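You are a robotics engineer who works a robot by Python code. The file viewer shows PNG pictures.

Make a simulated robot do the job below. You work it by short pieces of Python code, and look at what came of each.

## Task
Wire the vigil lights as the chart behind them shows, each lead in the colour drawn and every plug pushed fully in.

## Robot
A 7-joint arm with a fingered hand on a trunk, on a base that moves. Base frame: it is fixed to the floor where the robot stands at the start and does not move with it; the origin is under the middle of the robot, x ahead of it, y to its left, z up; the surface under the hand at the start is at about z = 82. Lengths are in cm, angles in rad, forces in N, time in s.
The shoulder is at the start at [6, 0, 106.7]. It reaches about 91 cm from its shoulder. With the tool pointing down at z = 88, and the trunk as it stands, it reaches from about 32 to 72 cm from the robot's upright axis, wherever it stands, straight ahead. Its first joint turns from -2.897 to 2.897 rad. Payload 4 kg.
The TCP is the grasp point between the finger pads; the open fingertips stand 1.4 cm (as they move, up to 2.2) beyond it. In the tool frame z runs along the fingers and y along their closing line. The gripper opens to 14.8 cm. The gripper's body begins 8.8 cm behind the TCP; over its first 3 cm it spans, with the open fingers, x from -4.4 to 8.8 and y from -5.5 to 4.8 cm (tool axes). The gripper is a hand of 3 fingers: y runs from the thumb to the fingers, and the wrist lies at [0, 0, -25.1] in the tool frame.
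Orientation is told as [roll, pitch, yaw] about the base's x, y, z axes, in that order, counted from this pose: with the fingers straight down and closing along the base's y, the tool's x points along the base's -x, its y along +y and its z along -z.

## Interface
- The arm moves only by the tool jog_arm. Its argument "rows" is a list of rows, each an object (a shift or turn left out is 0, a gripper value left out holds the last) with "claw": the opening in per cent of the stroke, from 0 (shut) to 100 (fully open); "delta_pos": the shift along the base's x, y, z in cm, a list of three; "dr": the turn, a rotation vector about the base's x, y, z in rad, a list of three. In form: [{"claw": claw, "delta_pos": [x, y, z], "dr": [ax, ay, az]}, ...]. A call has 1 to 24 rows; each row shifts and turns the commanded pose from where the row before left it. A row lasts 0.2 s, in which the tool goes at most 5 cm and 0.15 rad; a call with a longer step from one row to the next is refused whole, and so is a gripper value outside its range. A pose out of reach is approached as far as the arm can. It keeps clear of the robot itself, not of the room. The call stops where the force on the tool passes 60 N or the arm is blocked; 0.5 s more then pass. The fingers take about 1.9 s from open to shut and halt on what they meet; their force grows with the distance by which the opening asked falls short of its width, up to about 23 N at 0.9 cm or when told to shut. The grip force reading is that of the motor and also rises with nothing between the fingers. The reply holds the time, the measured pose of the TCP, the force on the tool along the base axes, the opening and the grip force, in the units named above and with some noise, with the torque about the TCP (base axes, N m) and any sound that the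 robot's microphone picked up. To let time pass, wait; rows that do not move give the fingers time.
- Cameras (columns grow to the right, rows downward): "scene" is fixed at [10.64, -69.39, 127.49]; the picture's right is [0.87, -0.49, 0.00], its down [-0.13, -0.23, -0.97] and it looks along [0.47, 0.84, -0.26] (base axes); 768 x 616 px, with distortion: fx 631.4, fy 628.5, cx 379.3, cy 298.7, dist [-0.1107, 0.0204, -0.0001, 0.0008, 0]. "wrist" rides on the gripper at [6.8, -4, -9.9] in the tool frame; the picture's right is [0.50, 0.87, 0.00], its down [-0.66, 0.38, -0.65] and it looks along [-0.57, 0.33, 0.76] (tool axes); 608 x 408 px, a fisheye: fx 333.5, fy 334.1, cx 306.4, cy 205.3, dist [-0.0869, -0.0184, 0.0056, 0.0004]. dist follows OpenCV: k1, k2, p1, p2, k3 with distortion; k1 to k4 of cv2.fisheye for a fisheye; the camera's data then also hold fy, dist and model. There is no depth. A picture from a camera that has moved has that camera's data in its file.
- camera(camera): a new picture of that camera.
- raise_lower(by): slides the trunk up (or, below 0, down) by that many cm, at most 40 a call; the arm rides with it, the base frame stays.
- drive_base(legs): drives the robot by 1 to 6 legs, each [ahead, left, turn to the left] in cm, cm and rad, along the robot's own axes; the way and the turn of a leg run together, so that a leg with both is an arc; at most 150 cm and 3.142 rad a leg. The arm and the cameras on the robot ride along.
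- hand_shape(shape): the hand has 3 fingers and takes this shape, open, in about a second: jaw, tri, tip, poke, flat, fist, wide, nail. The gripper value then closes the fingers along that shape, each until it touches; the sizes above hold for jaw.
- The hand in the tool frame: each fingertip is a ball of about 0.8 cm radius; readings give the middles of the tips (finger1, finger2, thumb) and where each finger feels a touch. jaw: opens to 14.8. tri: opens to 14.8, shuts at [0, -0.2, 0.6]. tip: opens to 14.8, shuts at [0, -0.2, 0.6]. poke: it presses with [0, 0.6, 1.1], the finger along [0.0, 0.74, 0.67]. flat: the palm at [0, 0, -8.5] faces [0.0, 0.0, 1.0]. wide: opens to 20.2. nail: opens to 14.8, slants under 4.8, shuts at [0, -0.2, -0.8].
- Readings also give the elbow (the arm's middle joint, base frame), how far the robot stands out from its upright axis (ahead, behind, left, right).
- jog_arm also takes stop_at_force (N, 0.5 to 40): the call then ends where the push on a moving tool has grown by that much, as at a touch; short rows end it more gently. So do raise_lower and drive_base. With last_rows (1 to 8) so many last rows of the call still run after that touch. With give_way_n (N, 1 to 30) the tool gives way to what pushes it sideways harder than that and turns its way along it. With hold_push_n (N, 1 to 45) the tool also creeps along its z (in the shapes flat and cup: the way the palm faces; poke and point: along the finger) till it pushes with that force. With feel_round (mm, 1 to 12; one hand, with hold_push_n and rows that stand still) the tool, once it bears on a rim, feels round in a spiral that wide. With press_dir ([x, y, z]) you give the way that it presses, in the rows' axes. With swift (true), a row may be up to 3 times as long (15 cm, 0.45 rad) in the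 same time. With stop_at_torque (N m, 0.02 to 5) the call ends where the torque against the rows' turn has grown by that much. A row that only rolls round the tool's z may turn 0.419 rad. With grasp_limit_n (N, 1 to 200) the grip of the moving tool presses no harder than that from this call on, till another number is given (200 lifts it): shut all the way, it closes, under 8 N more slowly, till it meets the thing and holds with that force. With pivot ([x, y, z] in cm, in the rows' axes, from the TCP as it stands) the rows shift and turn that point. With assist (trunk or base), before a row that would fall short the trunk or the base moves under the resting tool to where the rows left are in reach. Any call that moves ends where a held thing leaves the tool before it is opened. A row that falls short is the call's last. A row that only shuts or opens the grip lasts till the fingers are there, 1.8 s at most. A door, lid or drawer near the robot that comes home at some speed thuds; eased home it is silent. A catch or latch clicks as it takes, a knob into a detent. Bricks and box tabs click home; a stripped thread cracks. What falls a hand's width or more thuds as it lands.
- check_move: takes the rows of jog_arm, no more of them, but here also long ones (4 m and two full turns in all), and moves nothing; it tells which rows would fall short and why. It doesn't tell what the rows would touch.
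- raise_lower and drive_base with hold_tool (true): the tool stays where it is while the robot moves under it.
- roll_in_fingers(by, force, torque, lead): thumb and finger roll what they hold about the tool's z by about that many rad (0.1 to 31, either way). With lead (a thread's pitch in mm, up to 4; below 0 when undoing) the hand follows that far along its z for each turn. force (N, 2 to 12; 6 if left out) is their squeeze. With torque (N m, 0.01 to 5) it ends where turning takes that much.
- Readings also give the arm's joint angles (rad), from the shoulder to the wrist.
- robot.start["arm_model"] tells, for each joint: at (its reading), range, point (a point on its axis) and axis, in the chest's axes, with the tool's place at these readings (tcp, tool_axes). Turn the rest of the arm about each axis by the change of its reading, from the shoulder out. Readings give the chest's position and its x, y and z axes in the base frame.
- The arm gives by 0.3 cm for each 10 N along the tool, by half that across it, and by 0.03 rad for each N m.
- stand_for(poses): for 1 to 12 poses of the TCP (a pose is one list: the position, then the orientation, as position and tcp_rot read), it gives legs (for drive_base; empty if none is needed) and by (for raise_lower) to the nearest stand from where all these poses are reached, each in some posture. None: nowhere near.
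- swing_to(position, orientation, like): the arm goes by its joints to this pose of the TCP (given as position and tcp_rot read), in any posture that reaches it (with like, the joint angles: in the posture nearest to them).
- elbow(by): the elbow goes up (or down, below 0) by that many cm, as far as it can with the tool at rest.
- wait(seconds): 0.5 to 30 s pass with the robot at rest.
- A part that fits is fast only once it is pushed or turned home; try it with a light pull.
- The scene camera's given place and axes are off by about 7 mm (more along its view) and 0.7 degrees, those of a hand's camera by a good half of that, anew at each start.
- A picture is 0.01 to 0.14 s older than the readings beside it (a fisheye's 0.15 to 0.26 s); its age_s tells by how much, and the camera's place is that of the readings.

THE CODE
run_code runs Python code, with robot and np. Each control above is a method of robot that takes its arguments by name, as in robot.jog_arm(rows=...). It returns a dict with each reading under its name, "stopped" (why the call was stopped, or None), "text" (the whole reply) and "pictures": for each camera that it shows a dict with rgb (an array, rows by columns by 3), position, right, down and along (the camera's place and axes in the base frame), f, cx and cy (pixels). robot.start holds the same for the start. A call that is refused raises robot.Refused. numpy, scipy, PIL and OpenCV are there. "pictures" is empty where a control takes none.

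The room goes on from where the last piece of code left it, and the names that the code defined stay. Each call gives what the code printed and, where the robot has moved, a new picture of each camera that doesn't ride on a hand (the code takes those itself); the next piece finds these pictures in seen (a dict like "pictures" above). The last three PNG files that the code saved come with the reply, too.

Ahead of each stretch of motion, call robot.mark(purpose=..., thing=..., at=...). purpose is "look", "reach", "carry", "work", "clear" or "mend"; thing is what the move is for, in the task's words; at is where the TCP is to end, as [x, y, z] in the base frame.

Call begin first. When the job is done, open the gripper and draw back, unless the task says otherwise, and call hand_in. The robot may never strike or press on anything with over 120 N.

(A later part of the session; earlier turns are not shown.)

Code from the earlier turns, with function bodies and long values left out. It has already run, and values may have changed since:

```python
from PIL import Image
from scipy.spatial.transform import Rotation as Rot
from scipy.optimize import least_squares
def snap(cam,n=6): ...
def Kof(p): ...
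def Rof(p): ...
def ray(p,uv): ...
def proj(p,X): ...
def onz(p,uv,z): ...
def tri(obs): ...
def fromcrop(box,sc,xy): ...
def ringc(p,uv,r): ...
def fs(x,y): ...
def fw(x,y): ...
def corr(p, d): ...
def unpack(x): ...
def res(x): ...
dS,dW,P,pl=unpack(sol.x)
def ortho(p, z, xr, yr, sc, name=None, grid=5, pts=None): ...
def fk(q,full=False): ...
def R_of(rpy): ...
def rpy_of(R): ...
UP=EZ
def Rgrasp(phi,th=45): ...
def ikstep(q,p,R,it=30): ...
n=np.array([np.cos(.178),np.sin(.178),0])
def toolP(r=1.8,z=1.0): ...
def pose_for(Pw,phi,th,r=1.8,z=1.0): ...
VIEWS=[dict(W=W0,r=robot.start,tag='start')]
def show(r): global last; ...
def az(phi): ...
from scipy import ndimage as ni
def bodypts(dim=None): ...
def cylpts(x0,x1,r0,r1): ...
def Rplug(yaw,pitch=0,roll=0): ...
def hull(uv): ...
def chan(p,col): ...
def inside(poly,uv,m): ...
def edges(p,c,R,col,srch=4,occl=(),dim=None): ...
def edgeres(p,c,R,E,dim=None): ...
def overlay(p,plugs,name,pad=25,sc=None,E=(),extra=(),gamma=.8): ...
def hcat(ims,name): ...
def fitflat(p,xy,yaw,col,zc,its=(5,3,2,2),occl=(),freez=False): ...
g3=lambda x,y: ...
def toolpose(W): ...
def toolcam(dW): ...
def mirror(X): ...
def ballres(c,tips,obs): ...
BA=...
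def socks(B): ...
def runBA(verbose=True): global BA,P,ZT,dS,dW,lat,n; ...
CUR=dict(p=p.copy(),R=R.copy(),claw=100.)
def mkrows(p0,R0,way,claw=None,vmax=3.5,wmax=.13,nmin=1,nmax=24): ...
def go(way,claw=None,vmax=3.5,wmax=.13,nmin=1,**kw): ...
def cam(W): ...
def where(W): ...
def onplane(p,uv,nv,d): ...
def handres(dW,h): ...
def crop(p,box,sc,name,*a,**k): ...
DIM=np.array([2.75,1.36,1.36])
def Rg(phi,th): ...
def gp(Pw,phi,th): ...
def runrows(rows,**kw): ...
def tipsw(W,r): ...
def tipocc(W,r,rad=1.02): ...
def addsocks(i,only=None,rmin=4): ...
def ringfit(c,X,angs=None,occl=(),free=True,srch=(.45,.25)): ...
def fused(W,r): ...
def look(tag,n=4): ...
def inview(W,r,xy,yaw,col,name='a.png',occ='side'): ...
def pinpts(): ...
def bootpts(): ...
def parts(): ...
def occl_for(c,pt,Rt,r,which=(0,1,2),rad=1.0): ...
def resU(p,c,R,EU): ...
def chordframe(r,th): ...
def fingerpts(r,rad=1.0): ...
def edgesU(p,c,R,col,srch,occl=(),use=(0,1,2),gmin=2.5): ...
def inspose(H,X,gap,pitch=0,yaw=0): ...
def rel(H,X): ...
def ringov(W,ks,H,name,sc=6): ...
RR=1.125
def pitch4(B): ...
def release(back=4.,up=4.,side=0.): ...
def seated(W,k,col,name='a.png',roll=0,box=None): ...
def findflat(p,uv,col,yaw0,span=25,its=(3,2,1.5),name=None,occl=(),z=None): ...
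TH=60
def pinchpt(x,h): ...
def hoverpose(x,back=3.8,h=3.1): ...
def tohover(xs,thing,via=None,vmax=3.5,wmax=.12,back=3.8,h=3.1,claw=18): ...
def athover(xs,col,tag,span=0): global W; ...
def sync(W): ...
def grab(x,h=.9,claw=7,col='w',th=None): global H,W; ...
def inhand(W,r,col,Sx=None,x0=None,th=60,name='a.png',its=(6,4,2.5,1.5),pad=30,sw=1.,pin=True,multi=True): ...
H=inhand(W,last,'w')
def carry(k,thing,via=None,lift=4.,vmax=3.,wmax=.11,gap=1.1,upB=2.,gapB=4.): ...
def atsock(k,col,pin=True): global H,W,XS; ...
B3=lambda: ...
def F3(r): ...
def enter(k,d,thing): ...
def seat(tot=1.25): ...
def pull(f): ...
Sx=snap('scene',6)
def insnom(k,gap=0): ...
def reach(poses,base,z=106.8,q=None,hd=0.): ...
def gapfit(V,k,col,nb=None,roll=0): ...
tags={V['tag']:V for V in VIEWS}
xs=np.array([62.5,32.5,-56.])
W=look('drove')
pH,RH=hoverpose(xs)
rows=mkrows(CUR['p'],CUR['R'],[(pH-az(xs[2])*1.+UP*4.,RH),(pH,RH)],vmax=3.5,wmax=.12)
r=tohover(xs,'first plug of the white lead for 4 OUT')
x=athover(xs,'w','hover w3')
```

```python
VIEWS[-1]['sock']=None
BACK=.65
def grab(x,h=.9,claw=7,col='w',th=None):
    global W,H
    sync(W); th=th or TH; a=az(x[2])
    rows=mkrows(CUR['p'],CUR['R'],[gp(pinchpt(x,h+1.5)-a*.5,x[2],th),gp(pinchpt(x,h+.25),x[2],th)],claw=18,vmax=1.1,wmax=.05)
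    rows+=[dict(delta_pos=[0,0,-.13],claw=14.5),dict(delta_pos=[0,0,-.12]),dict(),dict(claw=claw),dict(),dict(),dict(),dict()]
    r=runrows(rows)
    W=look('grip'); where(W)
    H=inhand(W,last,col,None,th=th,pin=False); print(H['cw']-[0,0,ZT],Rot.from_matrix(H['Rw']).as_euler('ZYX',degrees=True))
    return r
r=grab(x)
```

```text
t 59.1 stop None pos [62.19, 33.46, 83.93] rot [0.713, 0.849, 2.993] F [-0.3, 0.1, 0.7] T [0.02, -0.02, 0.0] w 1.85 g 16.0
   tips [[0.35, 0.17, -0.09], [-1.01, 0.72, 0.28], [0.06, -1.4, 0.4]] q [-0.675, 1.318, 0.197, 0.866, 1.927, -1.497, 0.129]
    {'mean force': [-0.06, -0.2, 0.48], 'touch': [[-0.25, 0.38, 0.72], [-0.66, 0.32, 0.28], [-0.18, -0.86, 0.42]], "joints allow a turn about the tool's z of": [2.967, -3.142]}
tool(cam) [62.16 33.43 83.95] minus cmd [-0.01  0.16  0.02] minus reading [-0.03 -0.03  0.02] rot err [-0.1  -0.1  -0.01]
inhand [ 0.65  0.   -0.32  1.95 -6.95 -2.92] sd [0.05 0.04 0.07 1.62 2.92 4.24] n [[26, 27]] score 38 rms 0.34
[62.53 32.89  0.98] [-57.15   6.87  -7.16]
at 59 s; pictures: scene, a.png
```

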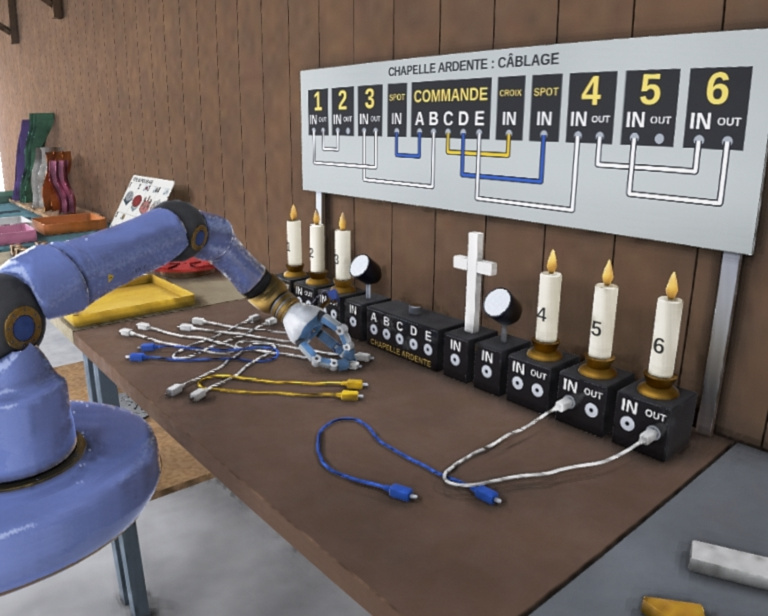

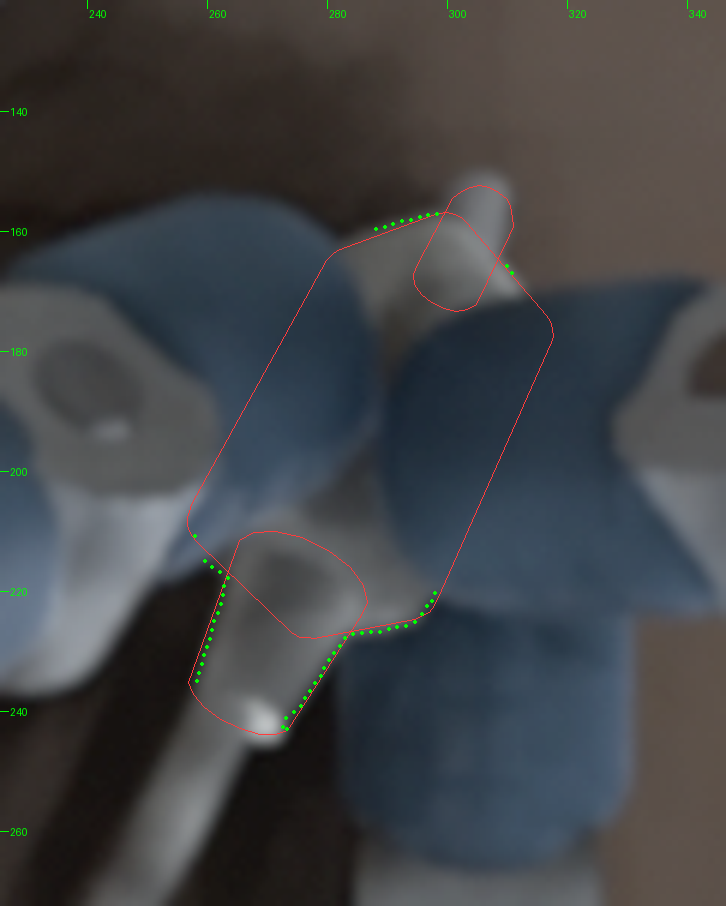

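```python
def carry(k,thing,via=None,lift=4.,vmax=3.,wmax=.11,gap=1.1,upB=2.,gapB=4.,mid=None):
    H['roll']=Rot.from_matrix(Rg(0,TH)@H['R']).as_euler('ZYX',degrees=True)[2]
    pA,RA=inspose(H,P[k],gap); pB,_=inspose(H,P[k]+UP*upB,gapB)
    robot.mark(purpose='carry',thing=thing,at=(pA+n*(gap+.95)).tolist())
    p0=CUR['p']+UP*1.3
    rows=[dict(delta_pos=[0,0,.4]),dict(delta_pos=[0,0,.9])]
    way=[(CUR['p']+UP*lift,CUR['R'])]+(via or [])+[(pB,RA),(pA,RA)]
    rows+=mkrows(p0,CUR['R'],way,vmax=vmax,wmax=wmax)
    if len(rows)<=24:
        t=robot.check_move(rows=rows)['text']
        if not t.startswith('every row'): print(t); return None
    for i in range(0,len(rows),24):
        r=runrows(rows[i:i+24])
        if r['stopped']: break
    return r
r=carry('4O','white plug to 4 OUT',via=[gp([66,20,94],-30,60),gp([70,5,93],0,60)],lift=5.)
d=atsock('4O','w')
```

```text
t 63.5 stop None pos [75.71, 0.02, 86.71] rot [0.864, 0.923, -1.995] F [-0.2, 0.6, -1.5] T [0.02, -0.01, -0.01] w 1.86 g 21.5
   tips [[0.08, 0.1, -0.13], [-1.08, 0.61, 0.28], [0.06, -1.4, 0.4]] q [0.588, 1.033, 0.445, 1.641, -0.574, -0.543, 0.981]
    {'touch': [[-0.21, -0.3, 0.33], [-0.83, 0.24, 0.38], [-0.21, -1.02, 0.38]], "joints allow a turn about the tool's z of": [4.538, -5.934]}
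tool(cam) [75.66  0.01 86.77] minus cmd [-0.08  0.25  0.01] minus reading [-0.05 -0.01  0.06] rot err [-0.1   0.01 -0.38]
inhand [ 0.68  0.02 -0.49  1.76 -5.34 -0.15] sd [0.05 0.04 0.06 0.94 1.32 2.22] n [[24, 22, 17]] score 48 rms 0.32
ring off [0.15 0.13] R 1.129 rms 0.011
tip rel (in,left,up) [-1.1   0.07 -0.27] yaw err -1.7 pitch 1.7 roll -2.0
at 64 s; pictures: scene, a.png
```

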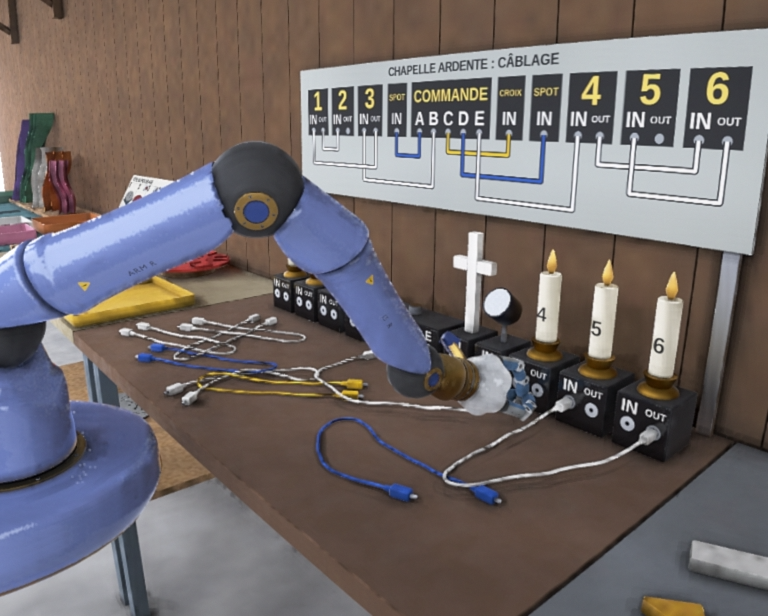

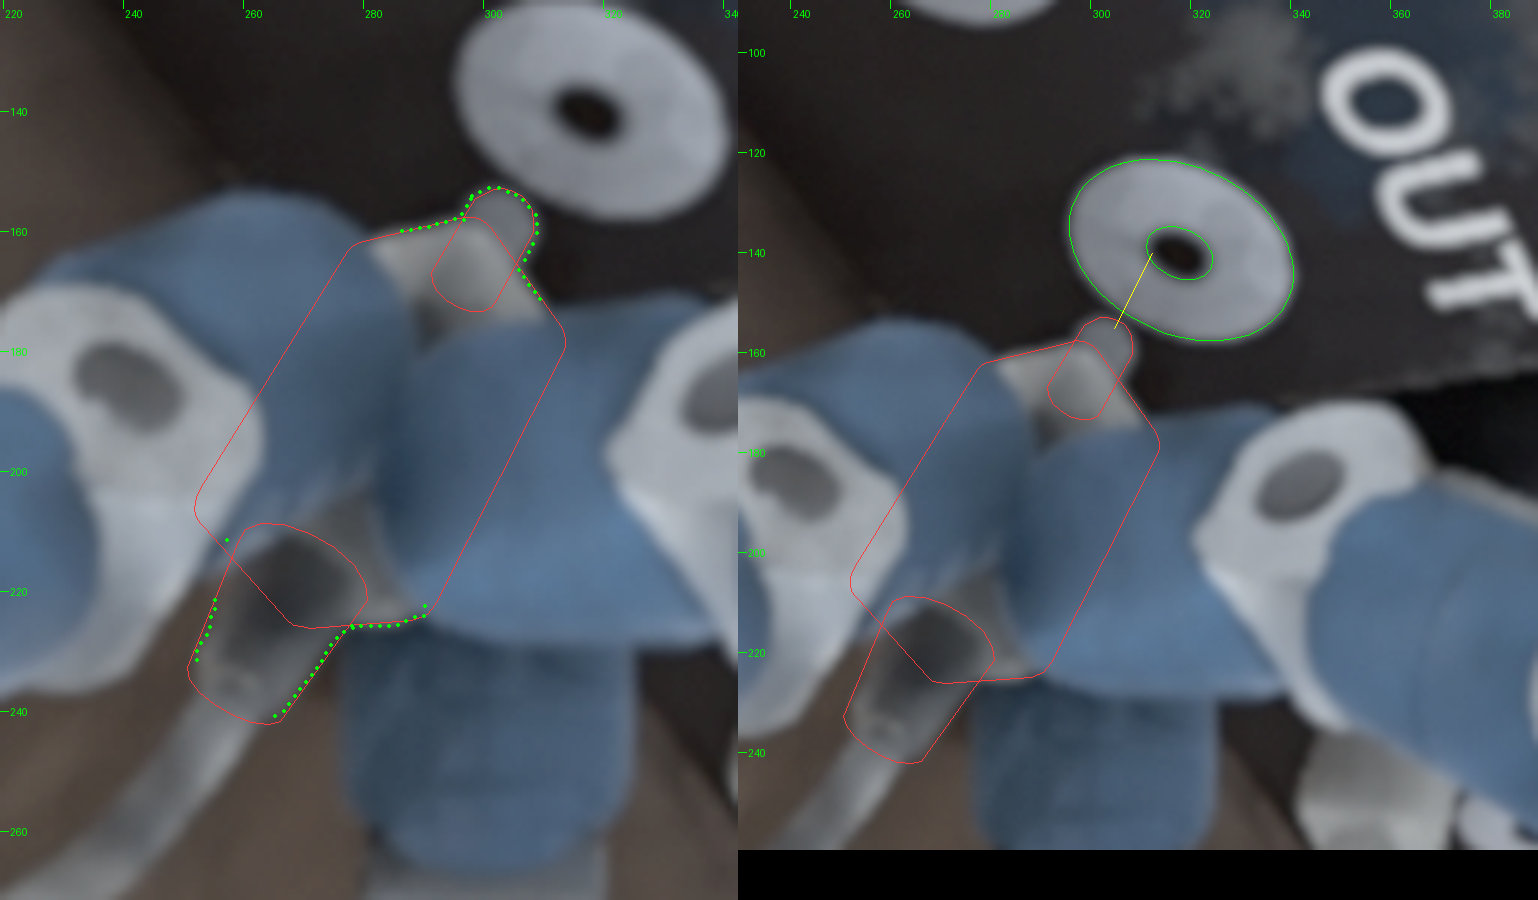

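```python
def plugin(k,d,thing):
    global W
    ok=enter(k,d,thing)
    if ok:
        r,f=seat()
        if r.get('heard'): f=pull(f); ok=f[0]>.8
        else: ok=False
    print('OK' if ok else 'NOT DONE',(np.array(last['position'])-P[k])@B3())
    W=look('in '+k); crop(W,(220,110,390,270),5,'b.png',20,gamma=.7); return ok
ok=plugin('4O',d,'push white plug into 4 OUT')
```

```text
t 65.8 stop None pos [76.85, 0.1, 87.12] rot [0.868, 0.923, -1.997] F [-2.8, 1.2, 0.3] T [-0.01, 0.04, 0.03] w 1.96 g 22.3
   tips [[0.18, 0.07, -0.07], [-1.14, 0.68, 0.28], [0.06, -1.4, 0.4]] q [0.576, 1.051, 0.454, 1.588, -0.583, -0.508, 0.993]
    {'mean force': [-2.89, 0.74, 0.5], 'touch': [[-0.32, -0.28, 0.24], [-0.87, 0.23, 0.32], [-0.26, -0.96, 0.36]], "joints allow a turn about the tool's z of": [4.538, -5.934]}
F [-2.7   1.26  0.5 ] travel [ 1.14 -0.13  0.41]
t 68.3 stop None pos [77.74, 0.2, 87.1] rot [0.86, 0.921, -1.999] F [-12.8, -0.1, 1.8] T [-0.02, 0.13, 0.02] w 2.01 g 22.5
   tips [[0.18, 0.07, -0.07], [-1.1, 0.55, 0.32], [-0.02, -1.39, 0.27]] q [0.565, 1.066, 0.461, 1.546, -0.586, -0.476, 1.0]
    {'mean force': [-12.35, -0.2, 2.54], 'touch': [[-0.42, -0.08, 0.31], [-0.86, 0.17, 0.33], [-0.14, -1.0, 0.25]], "joints allow a turn about the tool's z of": [4.712, -5.934], 'heard': 'snap'}
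F [-12.17   2.09   2.54] heard snap
t 69.8 stop None pos [77.62, 0.14, 86.85] rot [0.869, 0.924, -1.994] F [2.5, 1.8, 2.3] T [0.03, -0.02, 0.0] w 1.95 g 23.1
   tips [[0.18, 0.07, -0.07], [-1.15, 0.69, 0.34], [-0.02, -1.39, 0.27]] q [0.569, 1.063, 0.457, 1.562, -0.583, -0.496, 0.993]
    {'mean force': [2.76, 0.88, 2.47], 'touch': [[-0.26, 0.13, 0.51], [-0.82, 0.35, 0.33], [-0.14, -1.01, 0.25]], "joints allow a turn about the tool's z of": [4.712, -5.934]}
pull F [2.88 0.35 2.47]
OK [-2.27  0.    0.99]
at 70 s; pictures: scene, b.png
```

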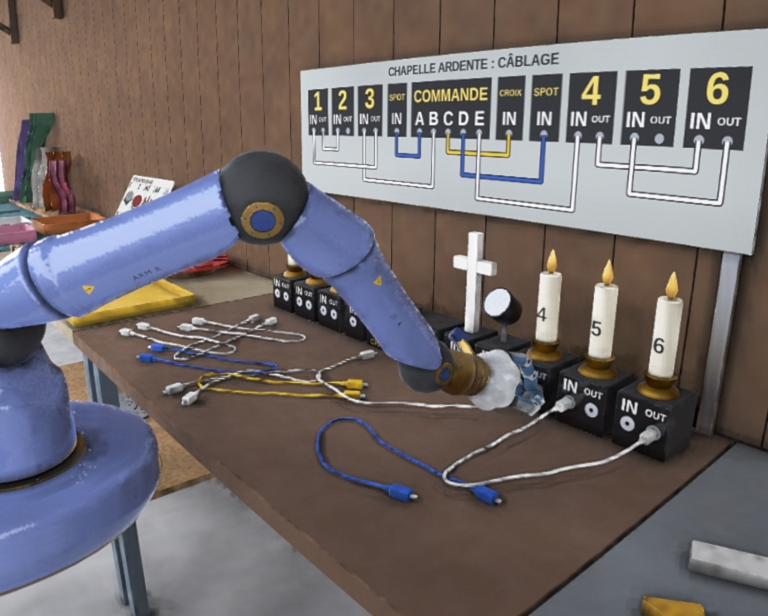

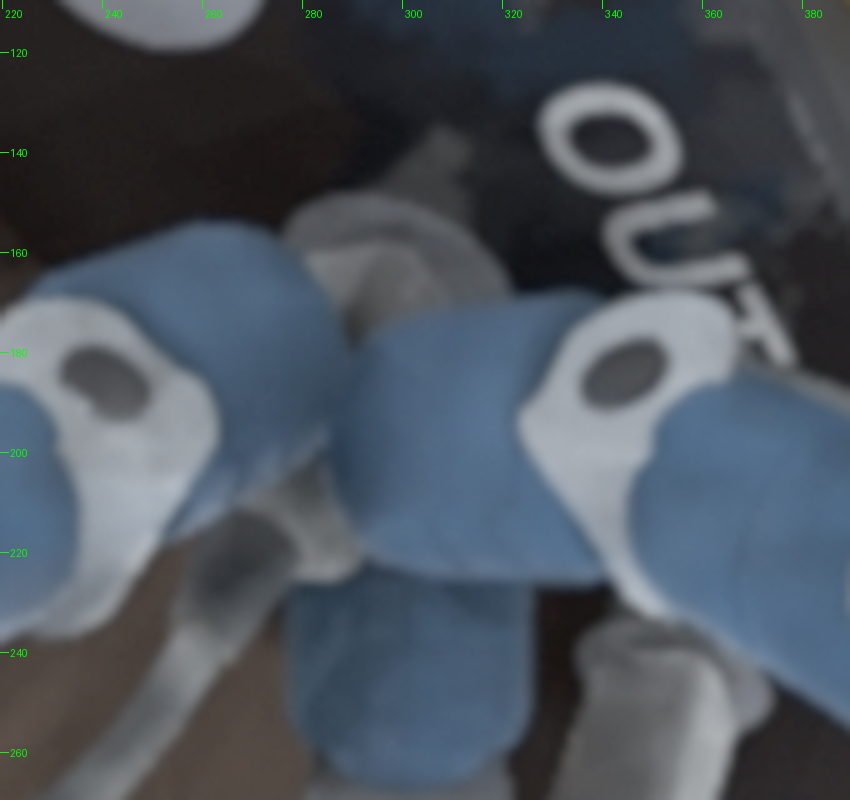

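```python
def letgo(k,col,back=6.,up=5.,side=0.):
    global W,Sx
    robot.mark(purpose='clear',thing='plug in socket '+k,at=(CUR['p']-n*back+UP*up+lat*side).tolist())
    r=release(back,up,side)
    W=look('after '+k); where(W); sync(W); Sx=snap('scene',8)
    im=gapfit(VIEWS[-1],k,col); hcat([im,Image.fromarray(W['rgb']).resize((1094,734),Image.BICUBIC)],'a.png')
letgo('4O','w')
crop(Sx,(110,300,400,420),6.5,'b.png',20)
ortho(corr(Sx,dS),ZT+.4,(18,80),(-20,88),17,'c.png')
```

```text
t 71.9 stop None pos [71.67, -0.91, 92.05] rot [0.867, 0.923, -1.994] F [0.1, 0.6, -0.2] T [-0.02, -0.02, -0.02] w 2.64 g 0.0
   tips [[1.77, 0.94, 0.64], [-1.8, 0.98, 0.62], [-0.04, -2.08, 0.57]] q [0.688, 0.852, 0.49, 1.831, -0.592, -0.545, 1.011]
    {"joints allow a turn about the tool's z of": [4.538, -5.934]}
tool(cam) [71.68 -0.94 92.02] minus cmd [-0.    0.14 -0.01] minus reading [ 0.01 -0.03 -0.03] rot err [-0.04 -0.09 -0.41]
after 4O 4O gap 0.19 yaw -1.3 pitch 0.3 roll 7.0 ring off [0.16 0.11] 36
at 72 s; pictures: scene, a.png, b.png, c.png
```

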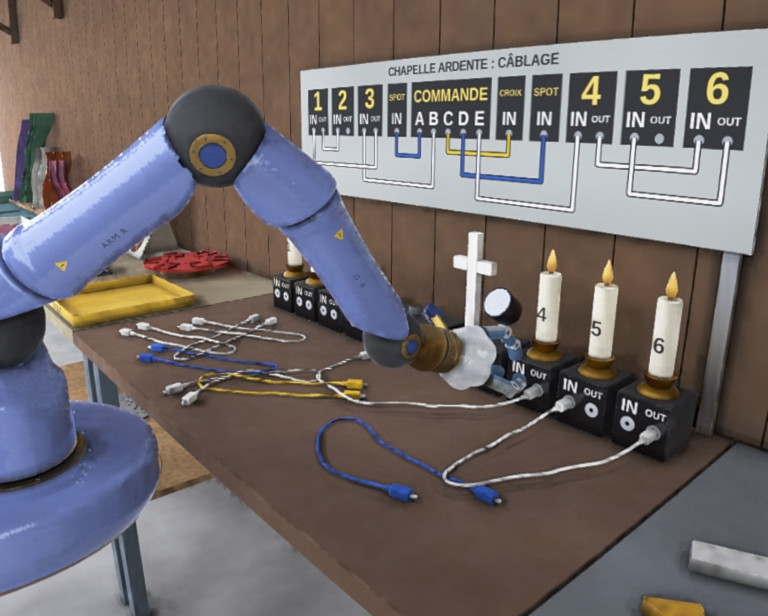

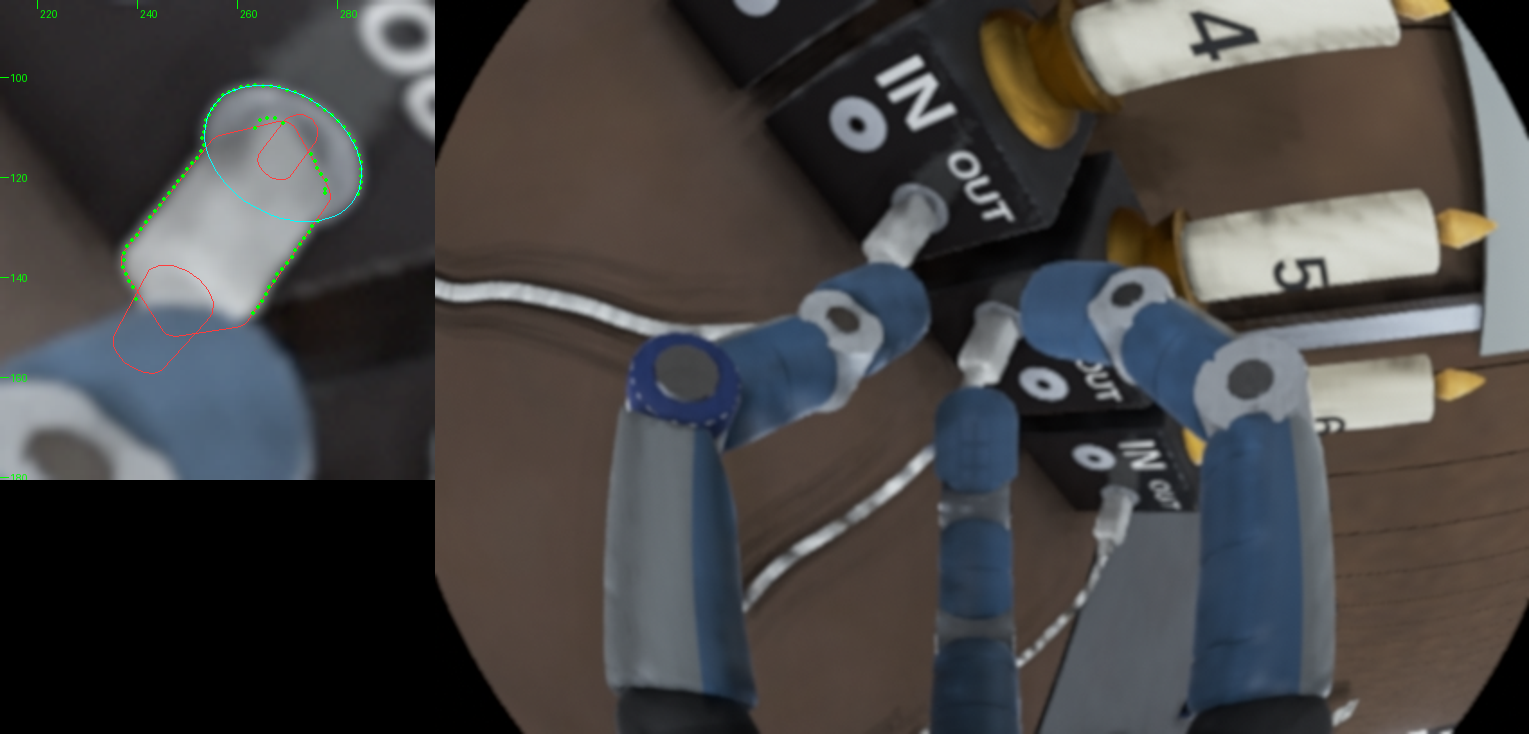

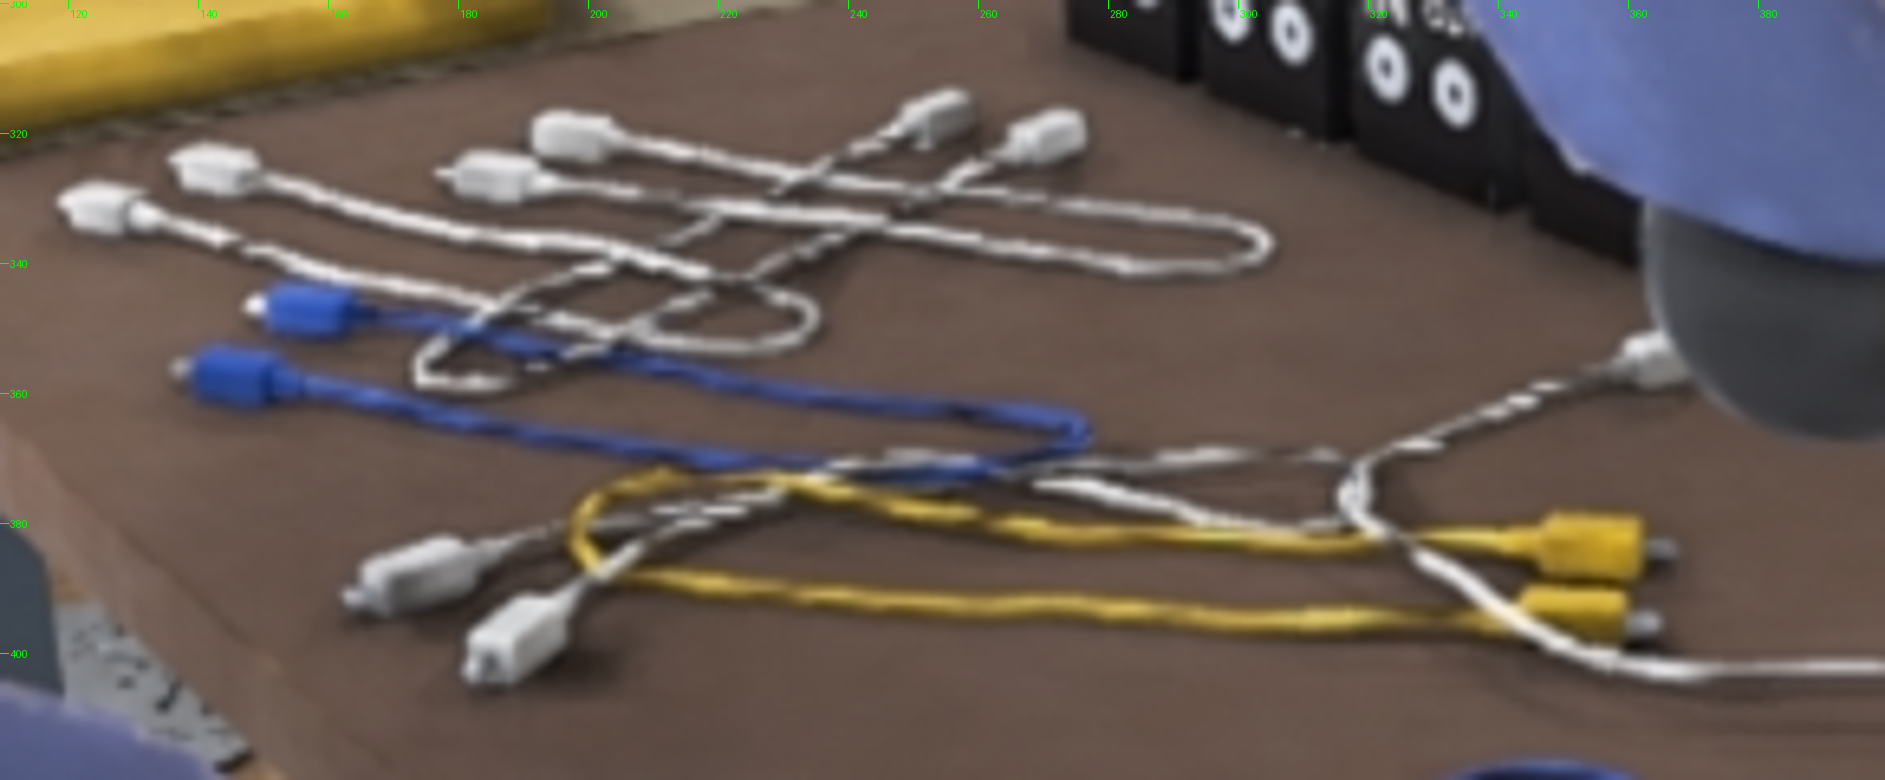

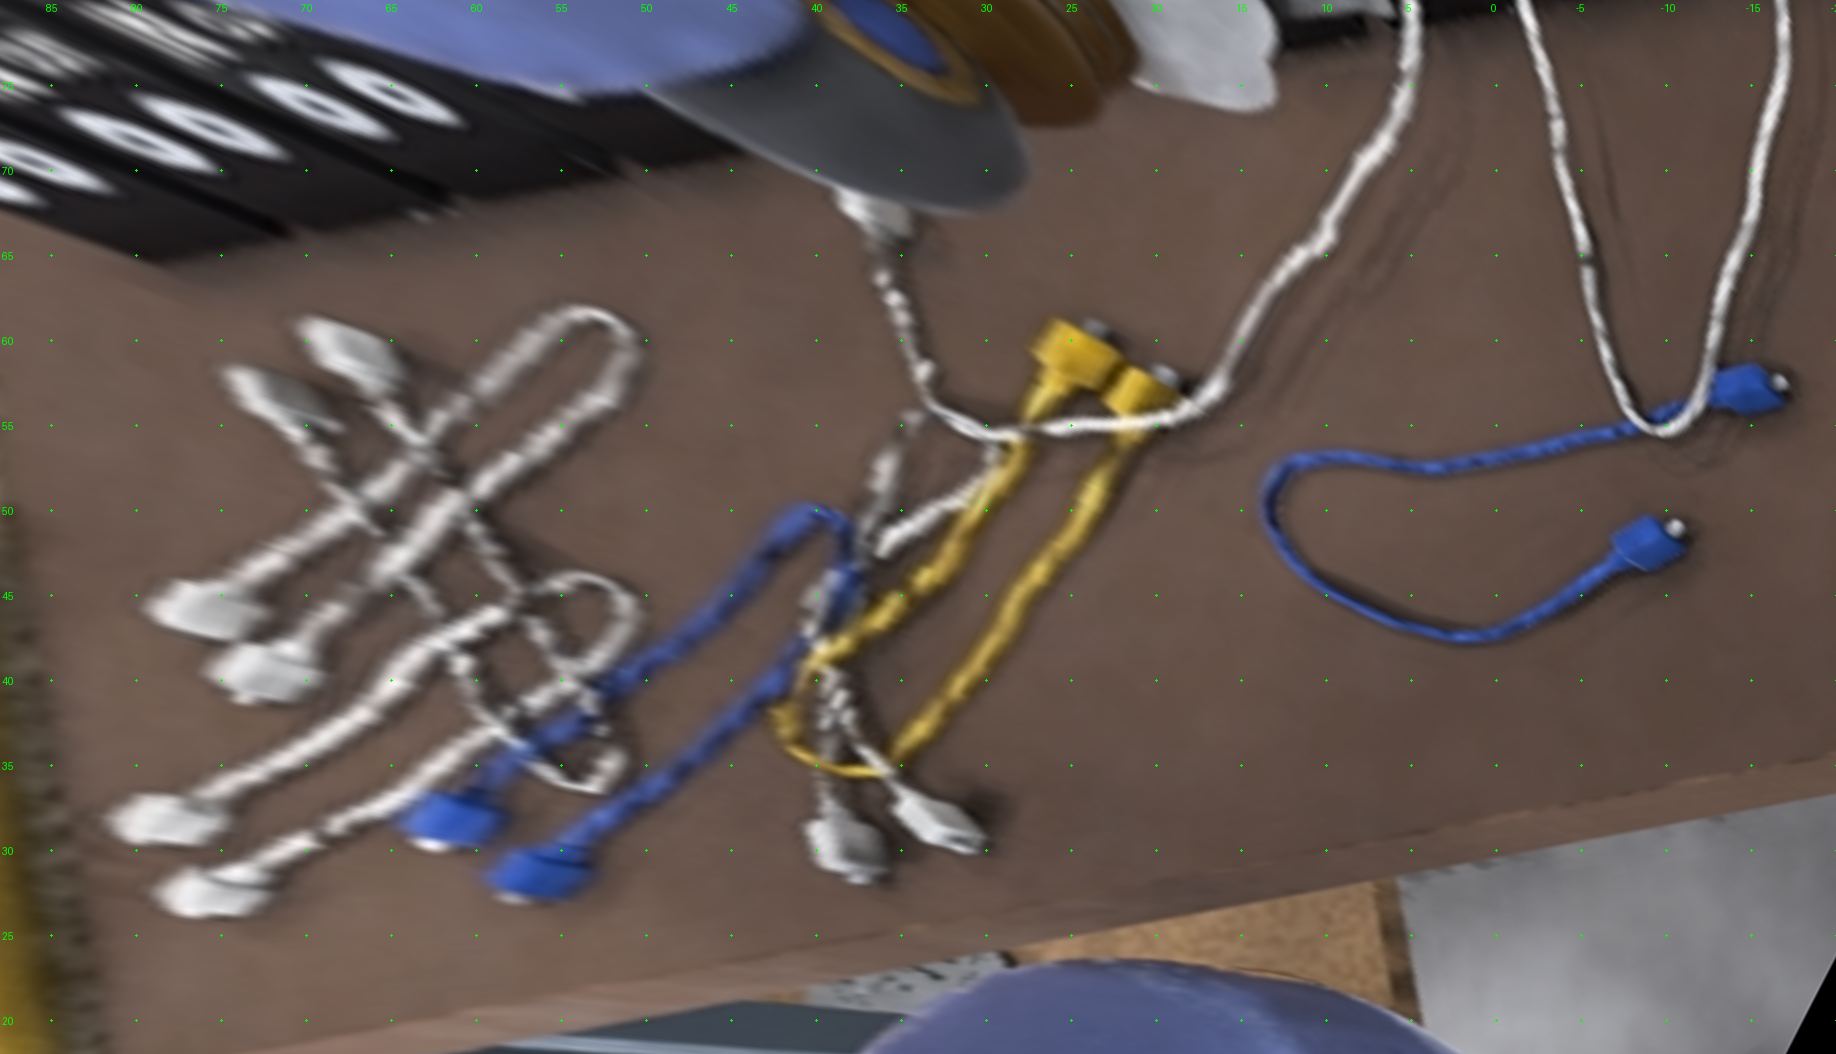

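```python
xs=np.r_[onz(corr(Sx,dS),(367.3,355.2),ZT+.68)[0,:2],5.]; print(xs)
r=tohover(xs,'second plug of the white lead for 6 IN')
x=athover(xs,'w','hover w4',span=25); addsocks(len(VIEWS)-1,only=['A','B','C','D','E','X'])
ortho(cam(W),ZT+.4,(38,75),(12,50),30,'b.png')
```

```text
[67.69 35.39  5.  ]
t 75.0 stop None pos [63.13, 34.98, 86.11] rot [0.71, 0.85, -2.191] F [0.0, -0.8, 0.6] T [0.0, -0.01, 0.01] w 2.7 g 0.2
   tips [[1.78, 1.12, 0.66], [-1.8, 0.98, 0.62], [-0.04, -2.08, 0.57]] q [-0.274, 0.867, 0.38, 1.915, 0.702, -0.866, 0.499]
    {"joints allow a turn about the tool's z of": [3.84, -6.283]}
tool(cam) [63.1  34.94 86.05] minus cmd [-0.07 -0.05 -0.08] minus reading [-0.03 -0.04 -0.06] rot err [ 0.24 -0.08  0.22]
plug [67.89 35.75  7.23] score 15/28 rms 0.62
  B off [ 0.12 -0.04] R 1.134 rms 0.01
  C off [ 0.12 -0.04] R 1.132 rms 0.01
at 75 s; pictures: scene, a.png, b.png
```

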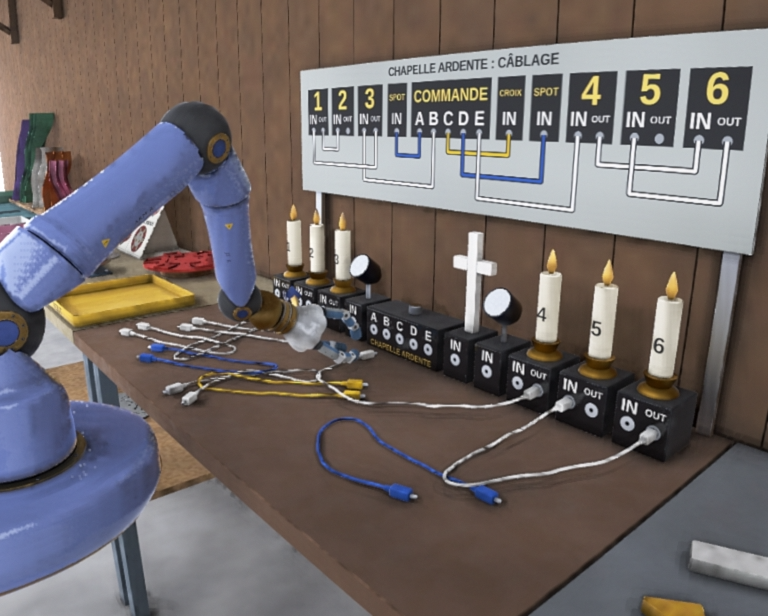

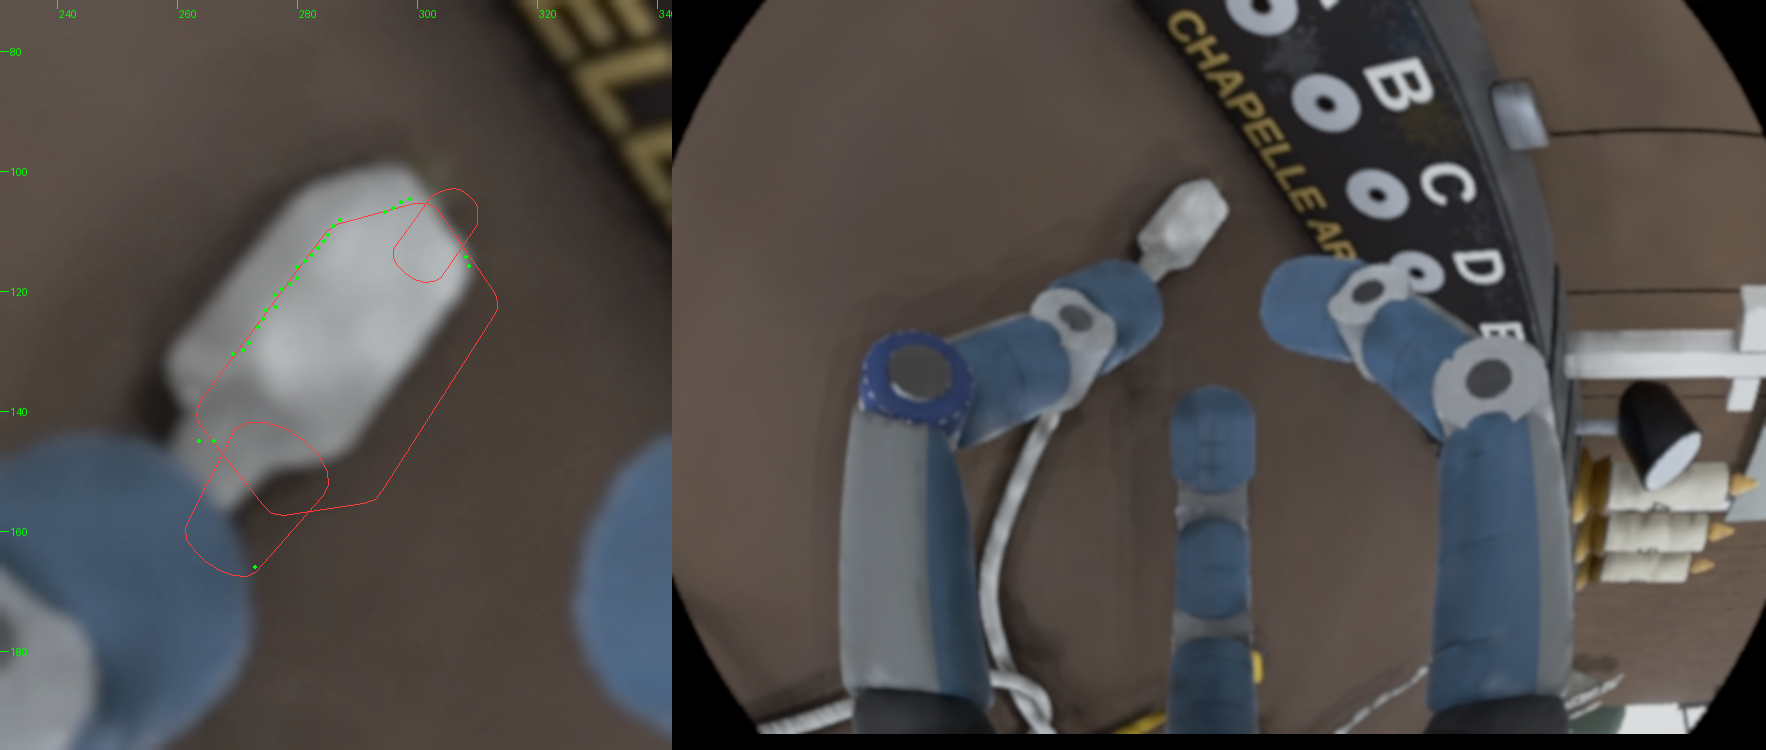

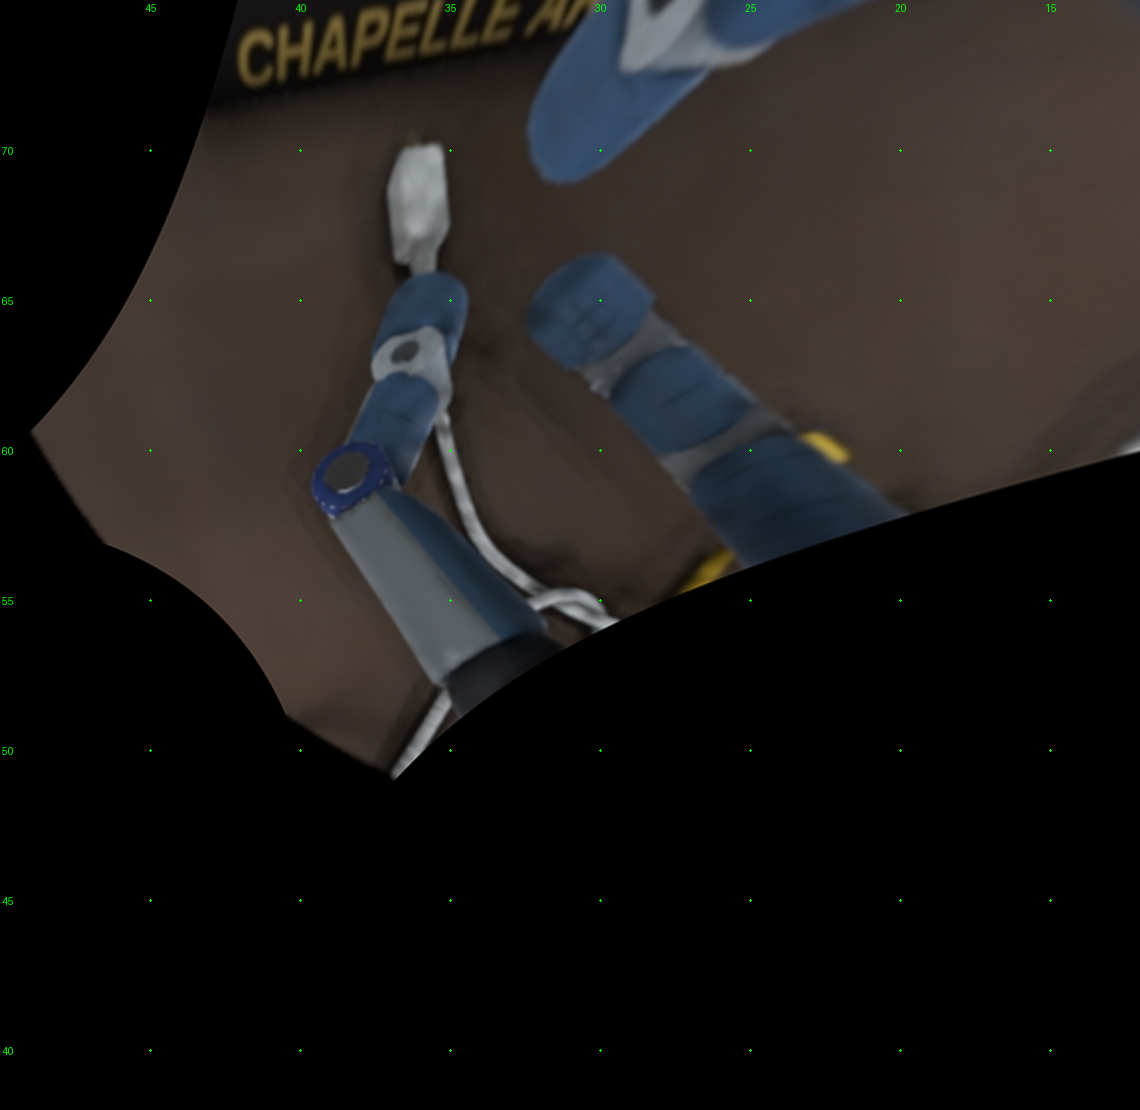

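```python
def athover2(xs,col,uv=None,span=12.5,name='a.png'):
    c=cam(W); oc=occl_for(c,*toolpose(W),last); u0=proj(c,np.r_[xs[:2],ZT+DIM[2]/2])[0] if uv is None else np.array(uv,float)
    if uv is None:
        G=ni.gaussian_filter(chan(W,col),1); best=None
        for du in range(-21,22,3):
            for dv in range(-21,22,3):
                X=onz(c,u0+[du,dv],ZT+DIM[2]/2)[0]; h=hull(proj(c,bodypts()@Rplug(xs[2]).T+X)); m=h.mean(0)
                pin_=np.r_[m+(h-m)*.8,m+(h-m)*.4]; pout=m+(h-m)*1.25
                s=np.minimum(ni.map_coordinates(G,pin_[:,::-1].T,order=1),np.percentile(G,99)).mean()-ni.map_coordinates(G,pout[:,::-1].T,order=1).mean()
                if best is None or s>best[0]: best=(s,u0+[du,dv])
        u0=best[1]
    x,im=findflat(c,u0,col,xs[2],span=span,its=(5,3,2,1.5),occl=oc)
    full=Image.fromarray((255*(W['rgb']/255.)**.8).astype(np.uint8)).resize((1094,734),Image.BICUBIC)
    hcat([im,full],name); return x
def athover(xs,col,tag,span=12.5):
    global W
    W=look(tag); where(W); return athover2(xs,col,span=span)
x=athover2(xs,'w')
crop(snap('wrist',8),(30,330,300,408),7,'b.png',20,gamma=.7)
Sx=snap('scene',10); crop(Sx,(230,350,380,410),12,'c.png',10)
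```

```text
plug [67.84 36.23  6.07] score 79/92 rms 0.28
at 75 s; pictures: a.png, b.png, c.png
```

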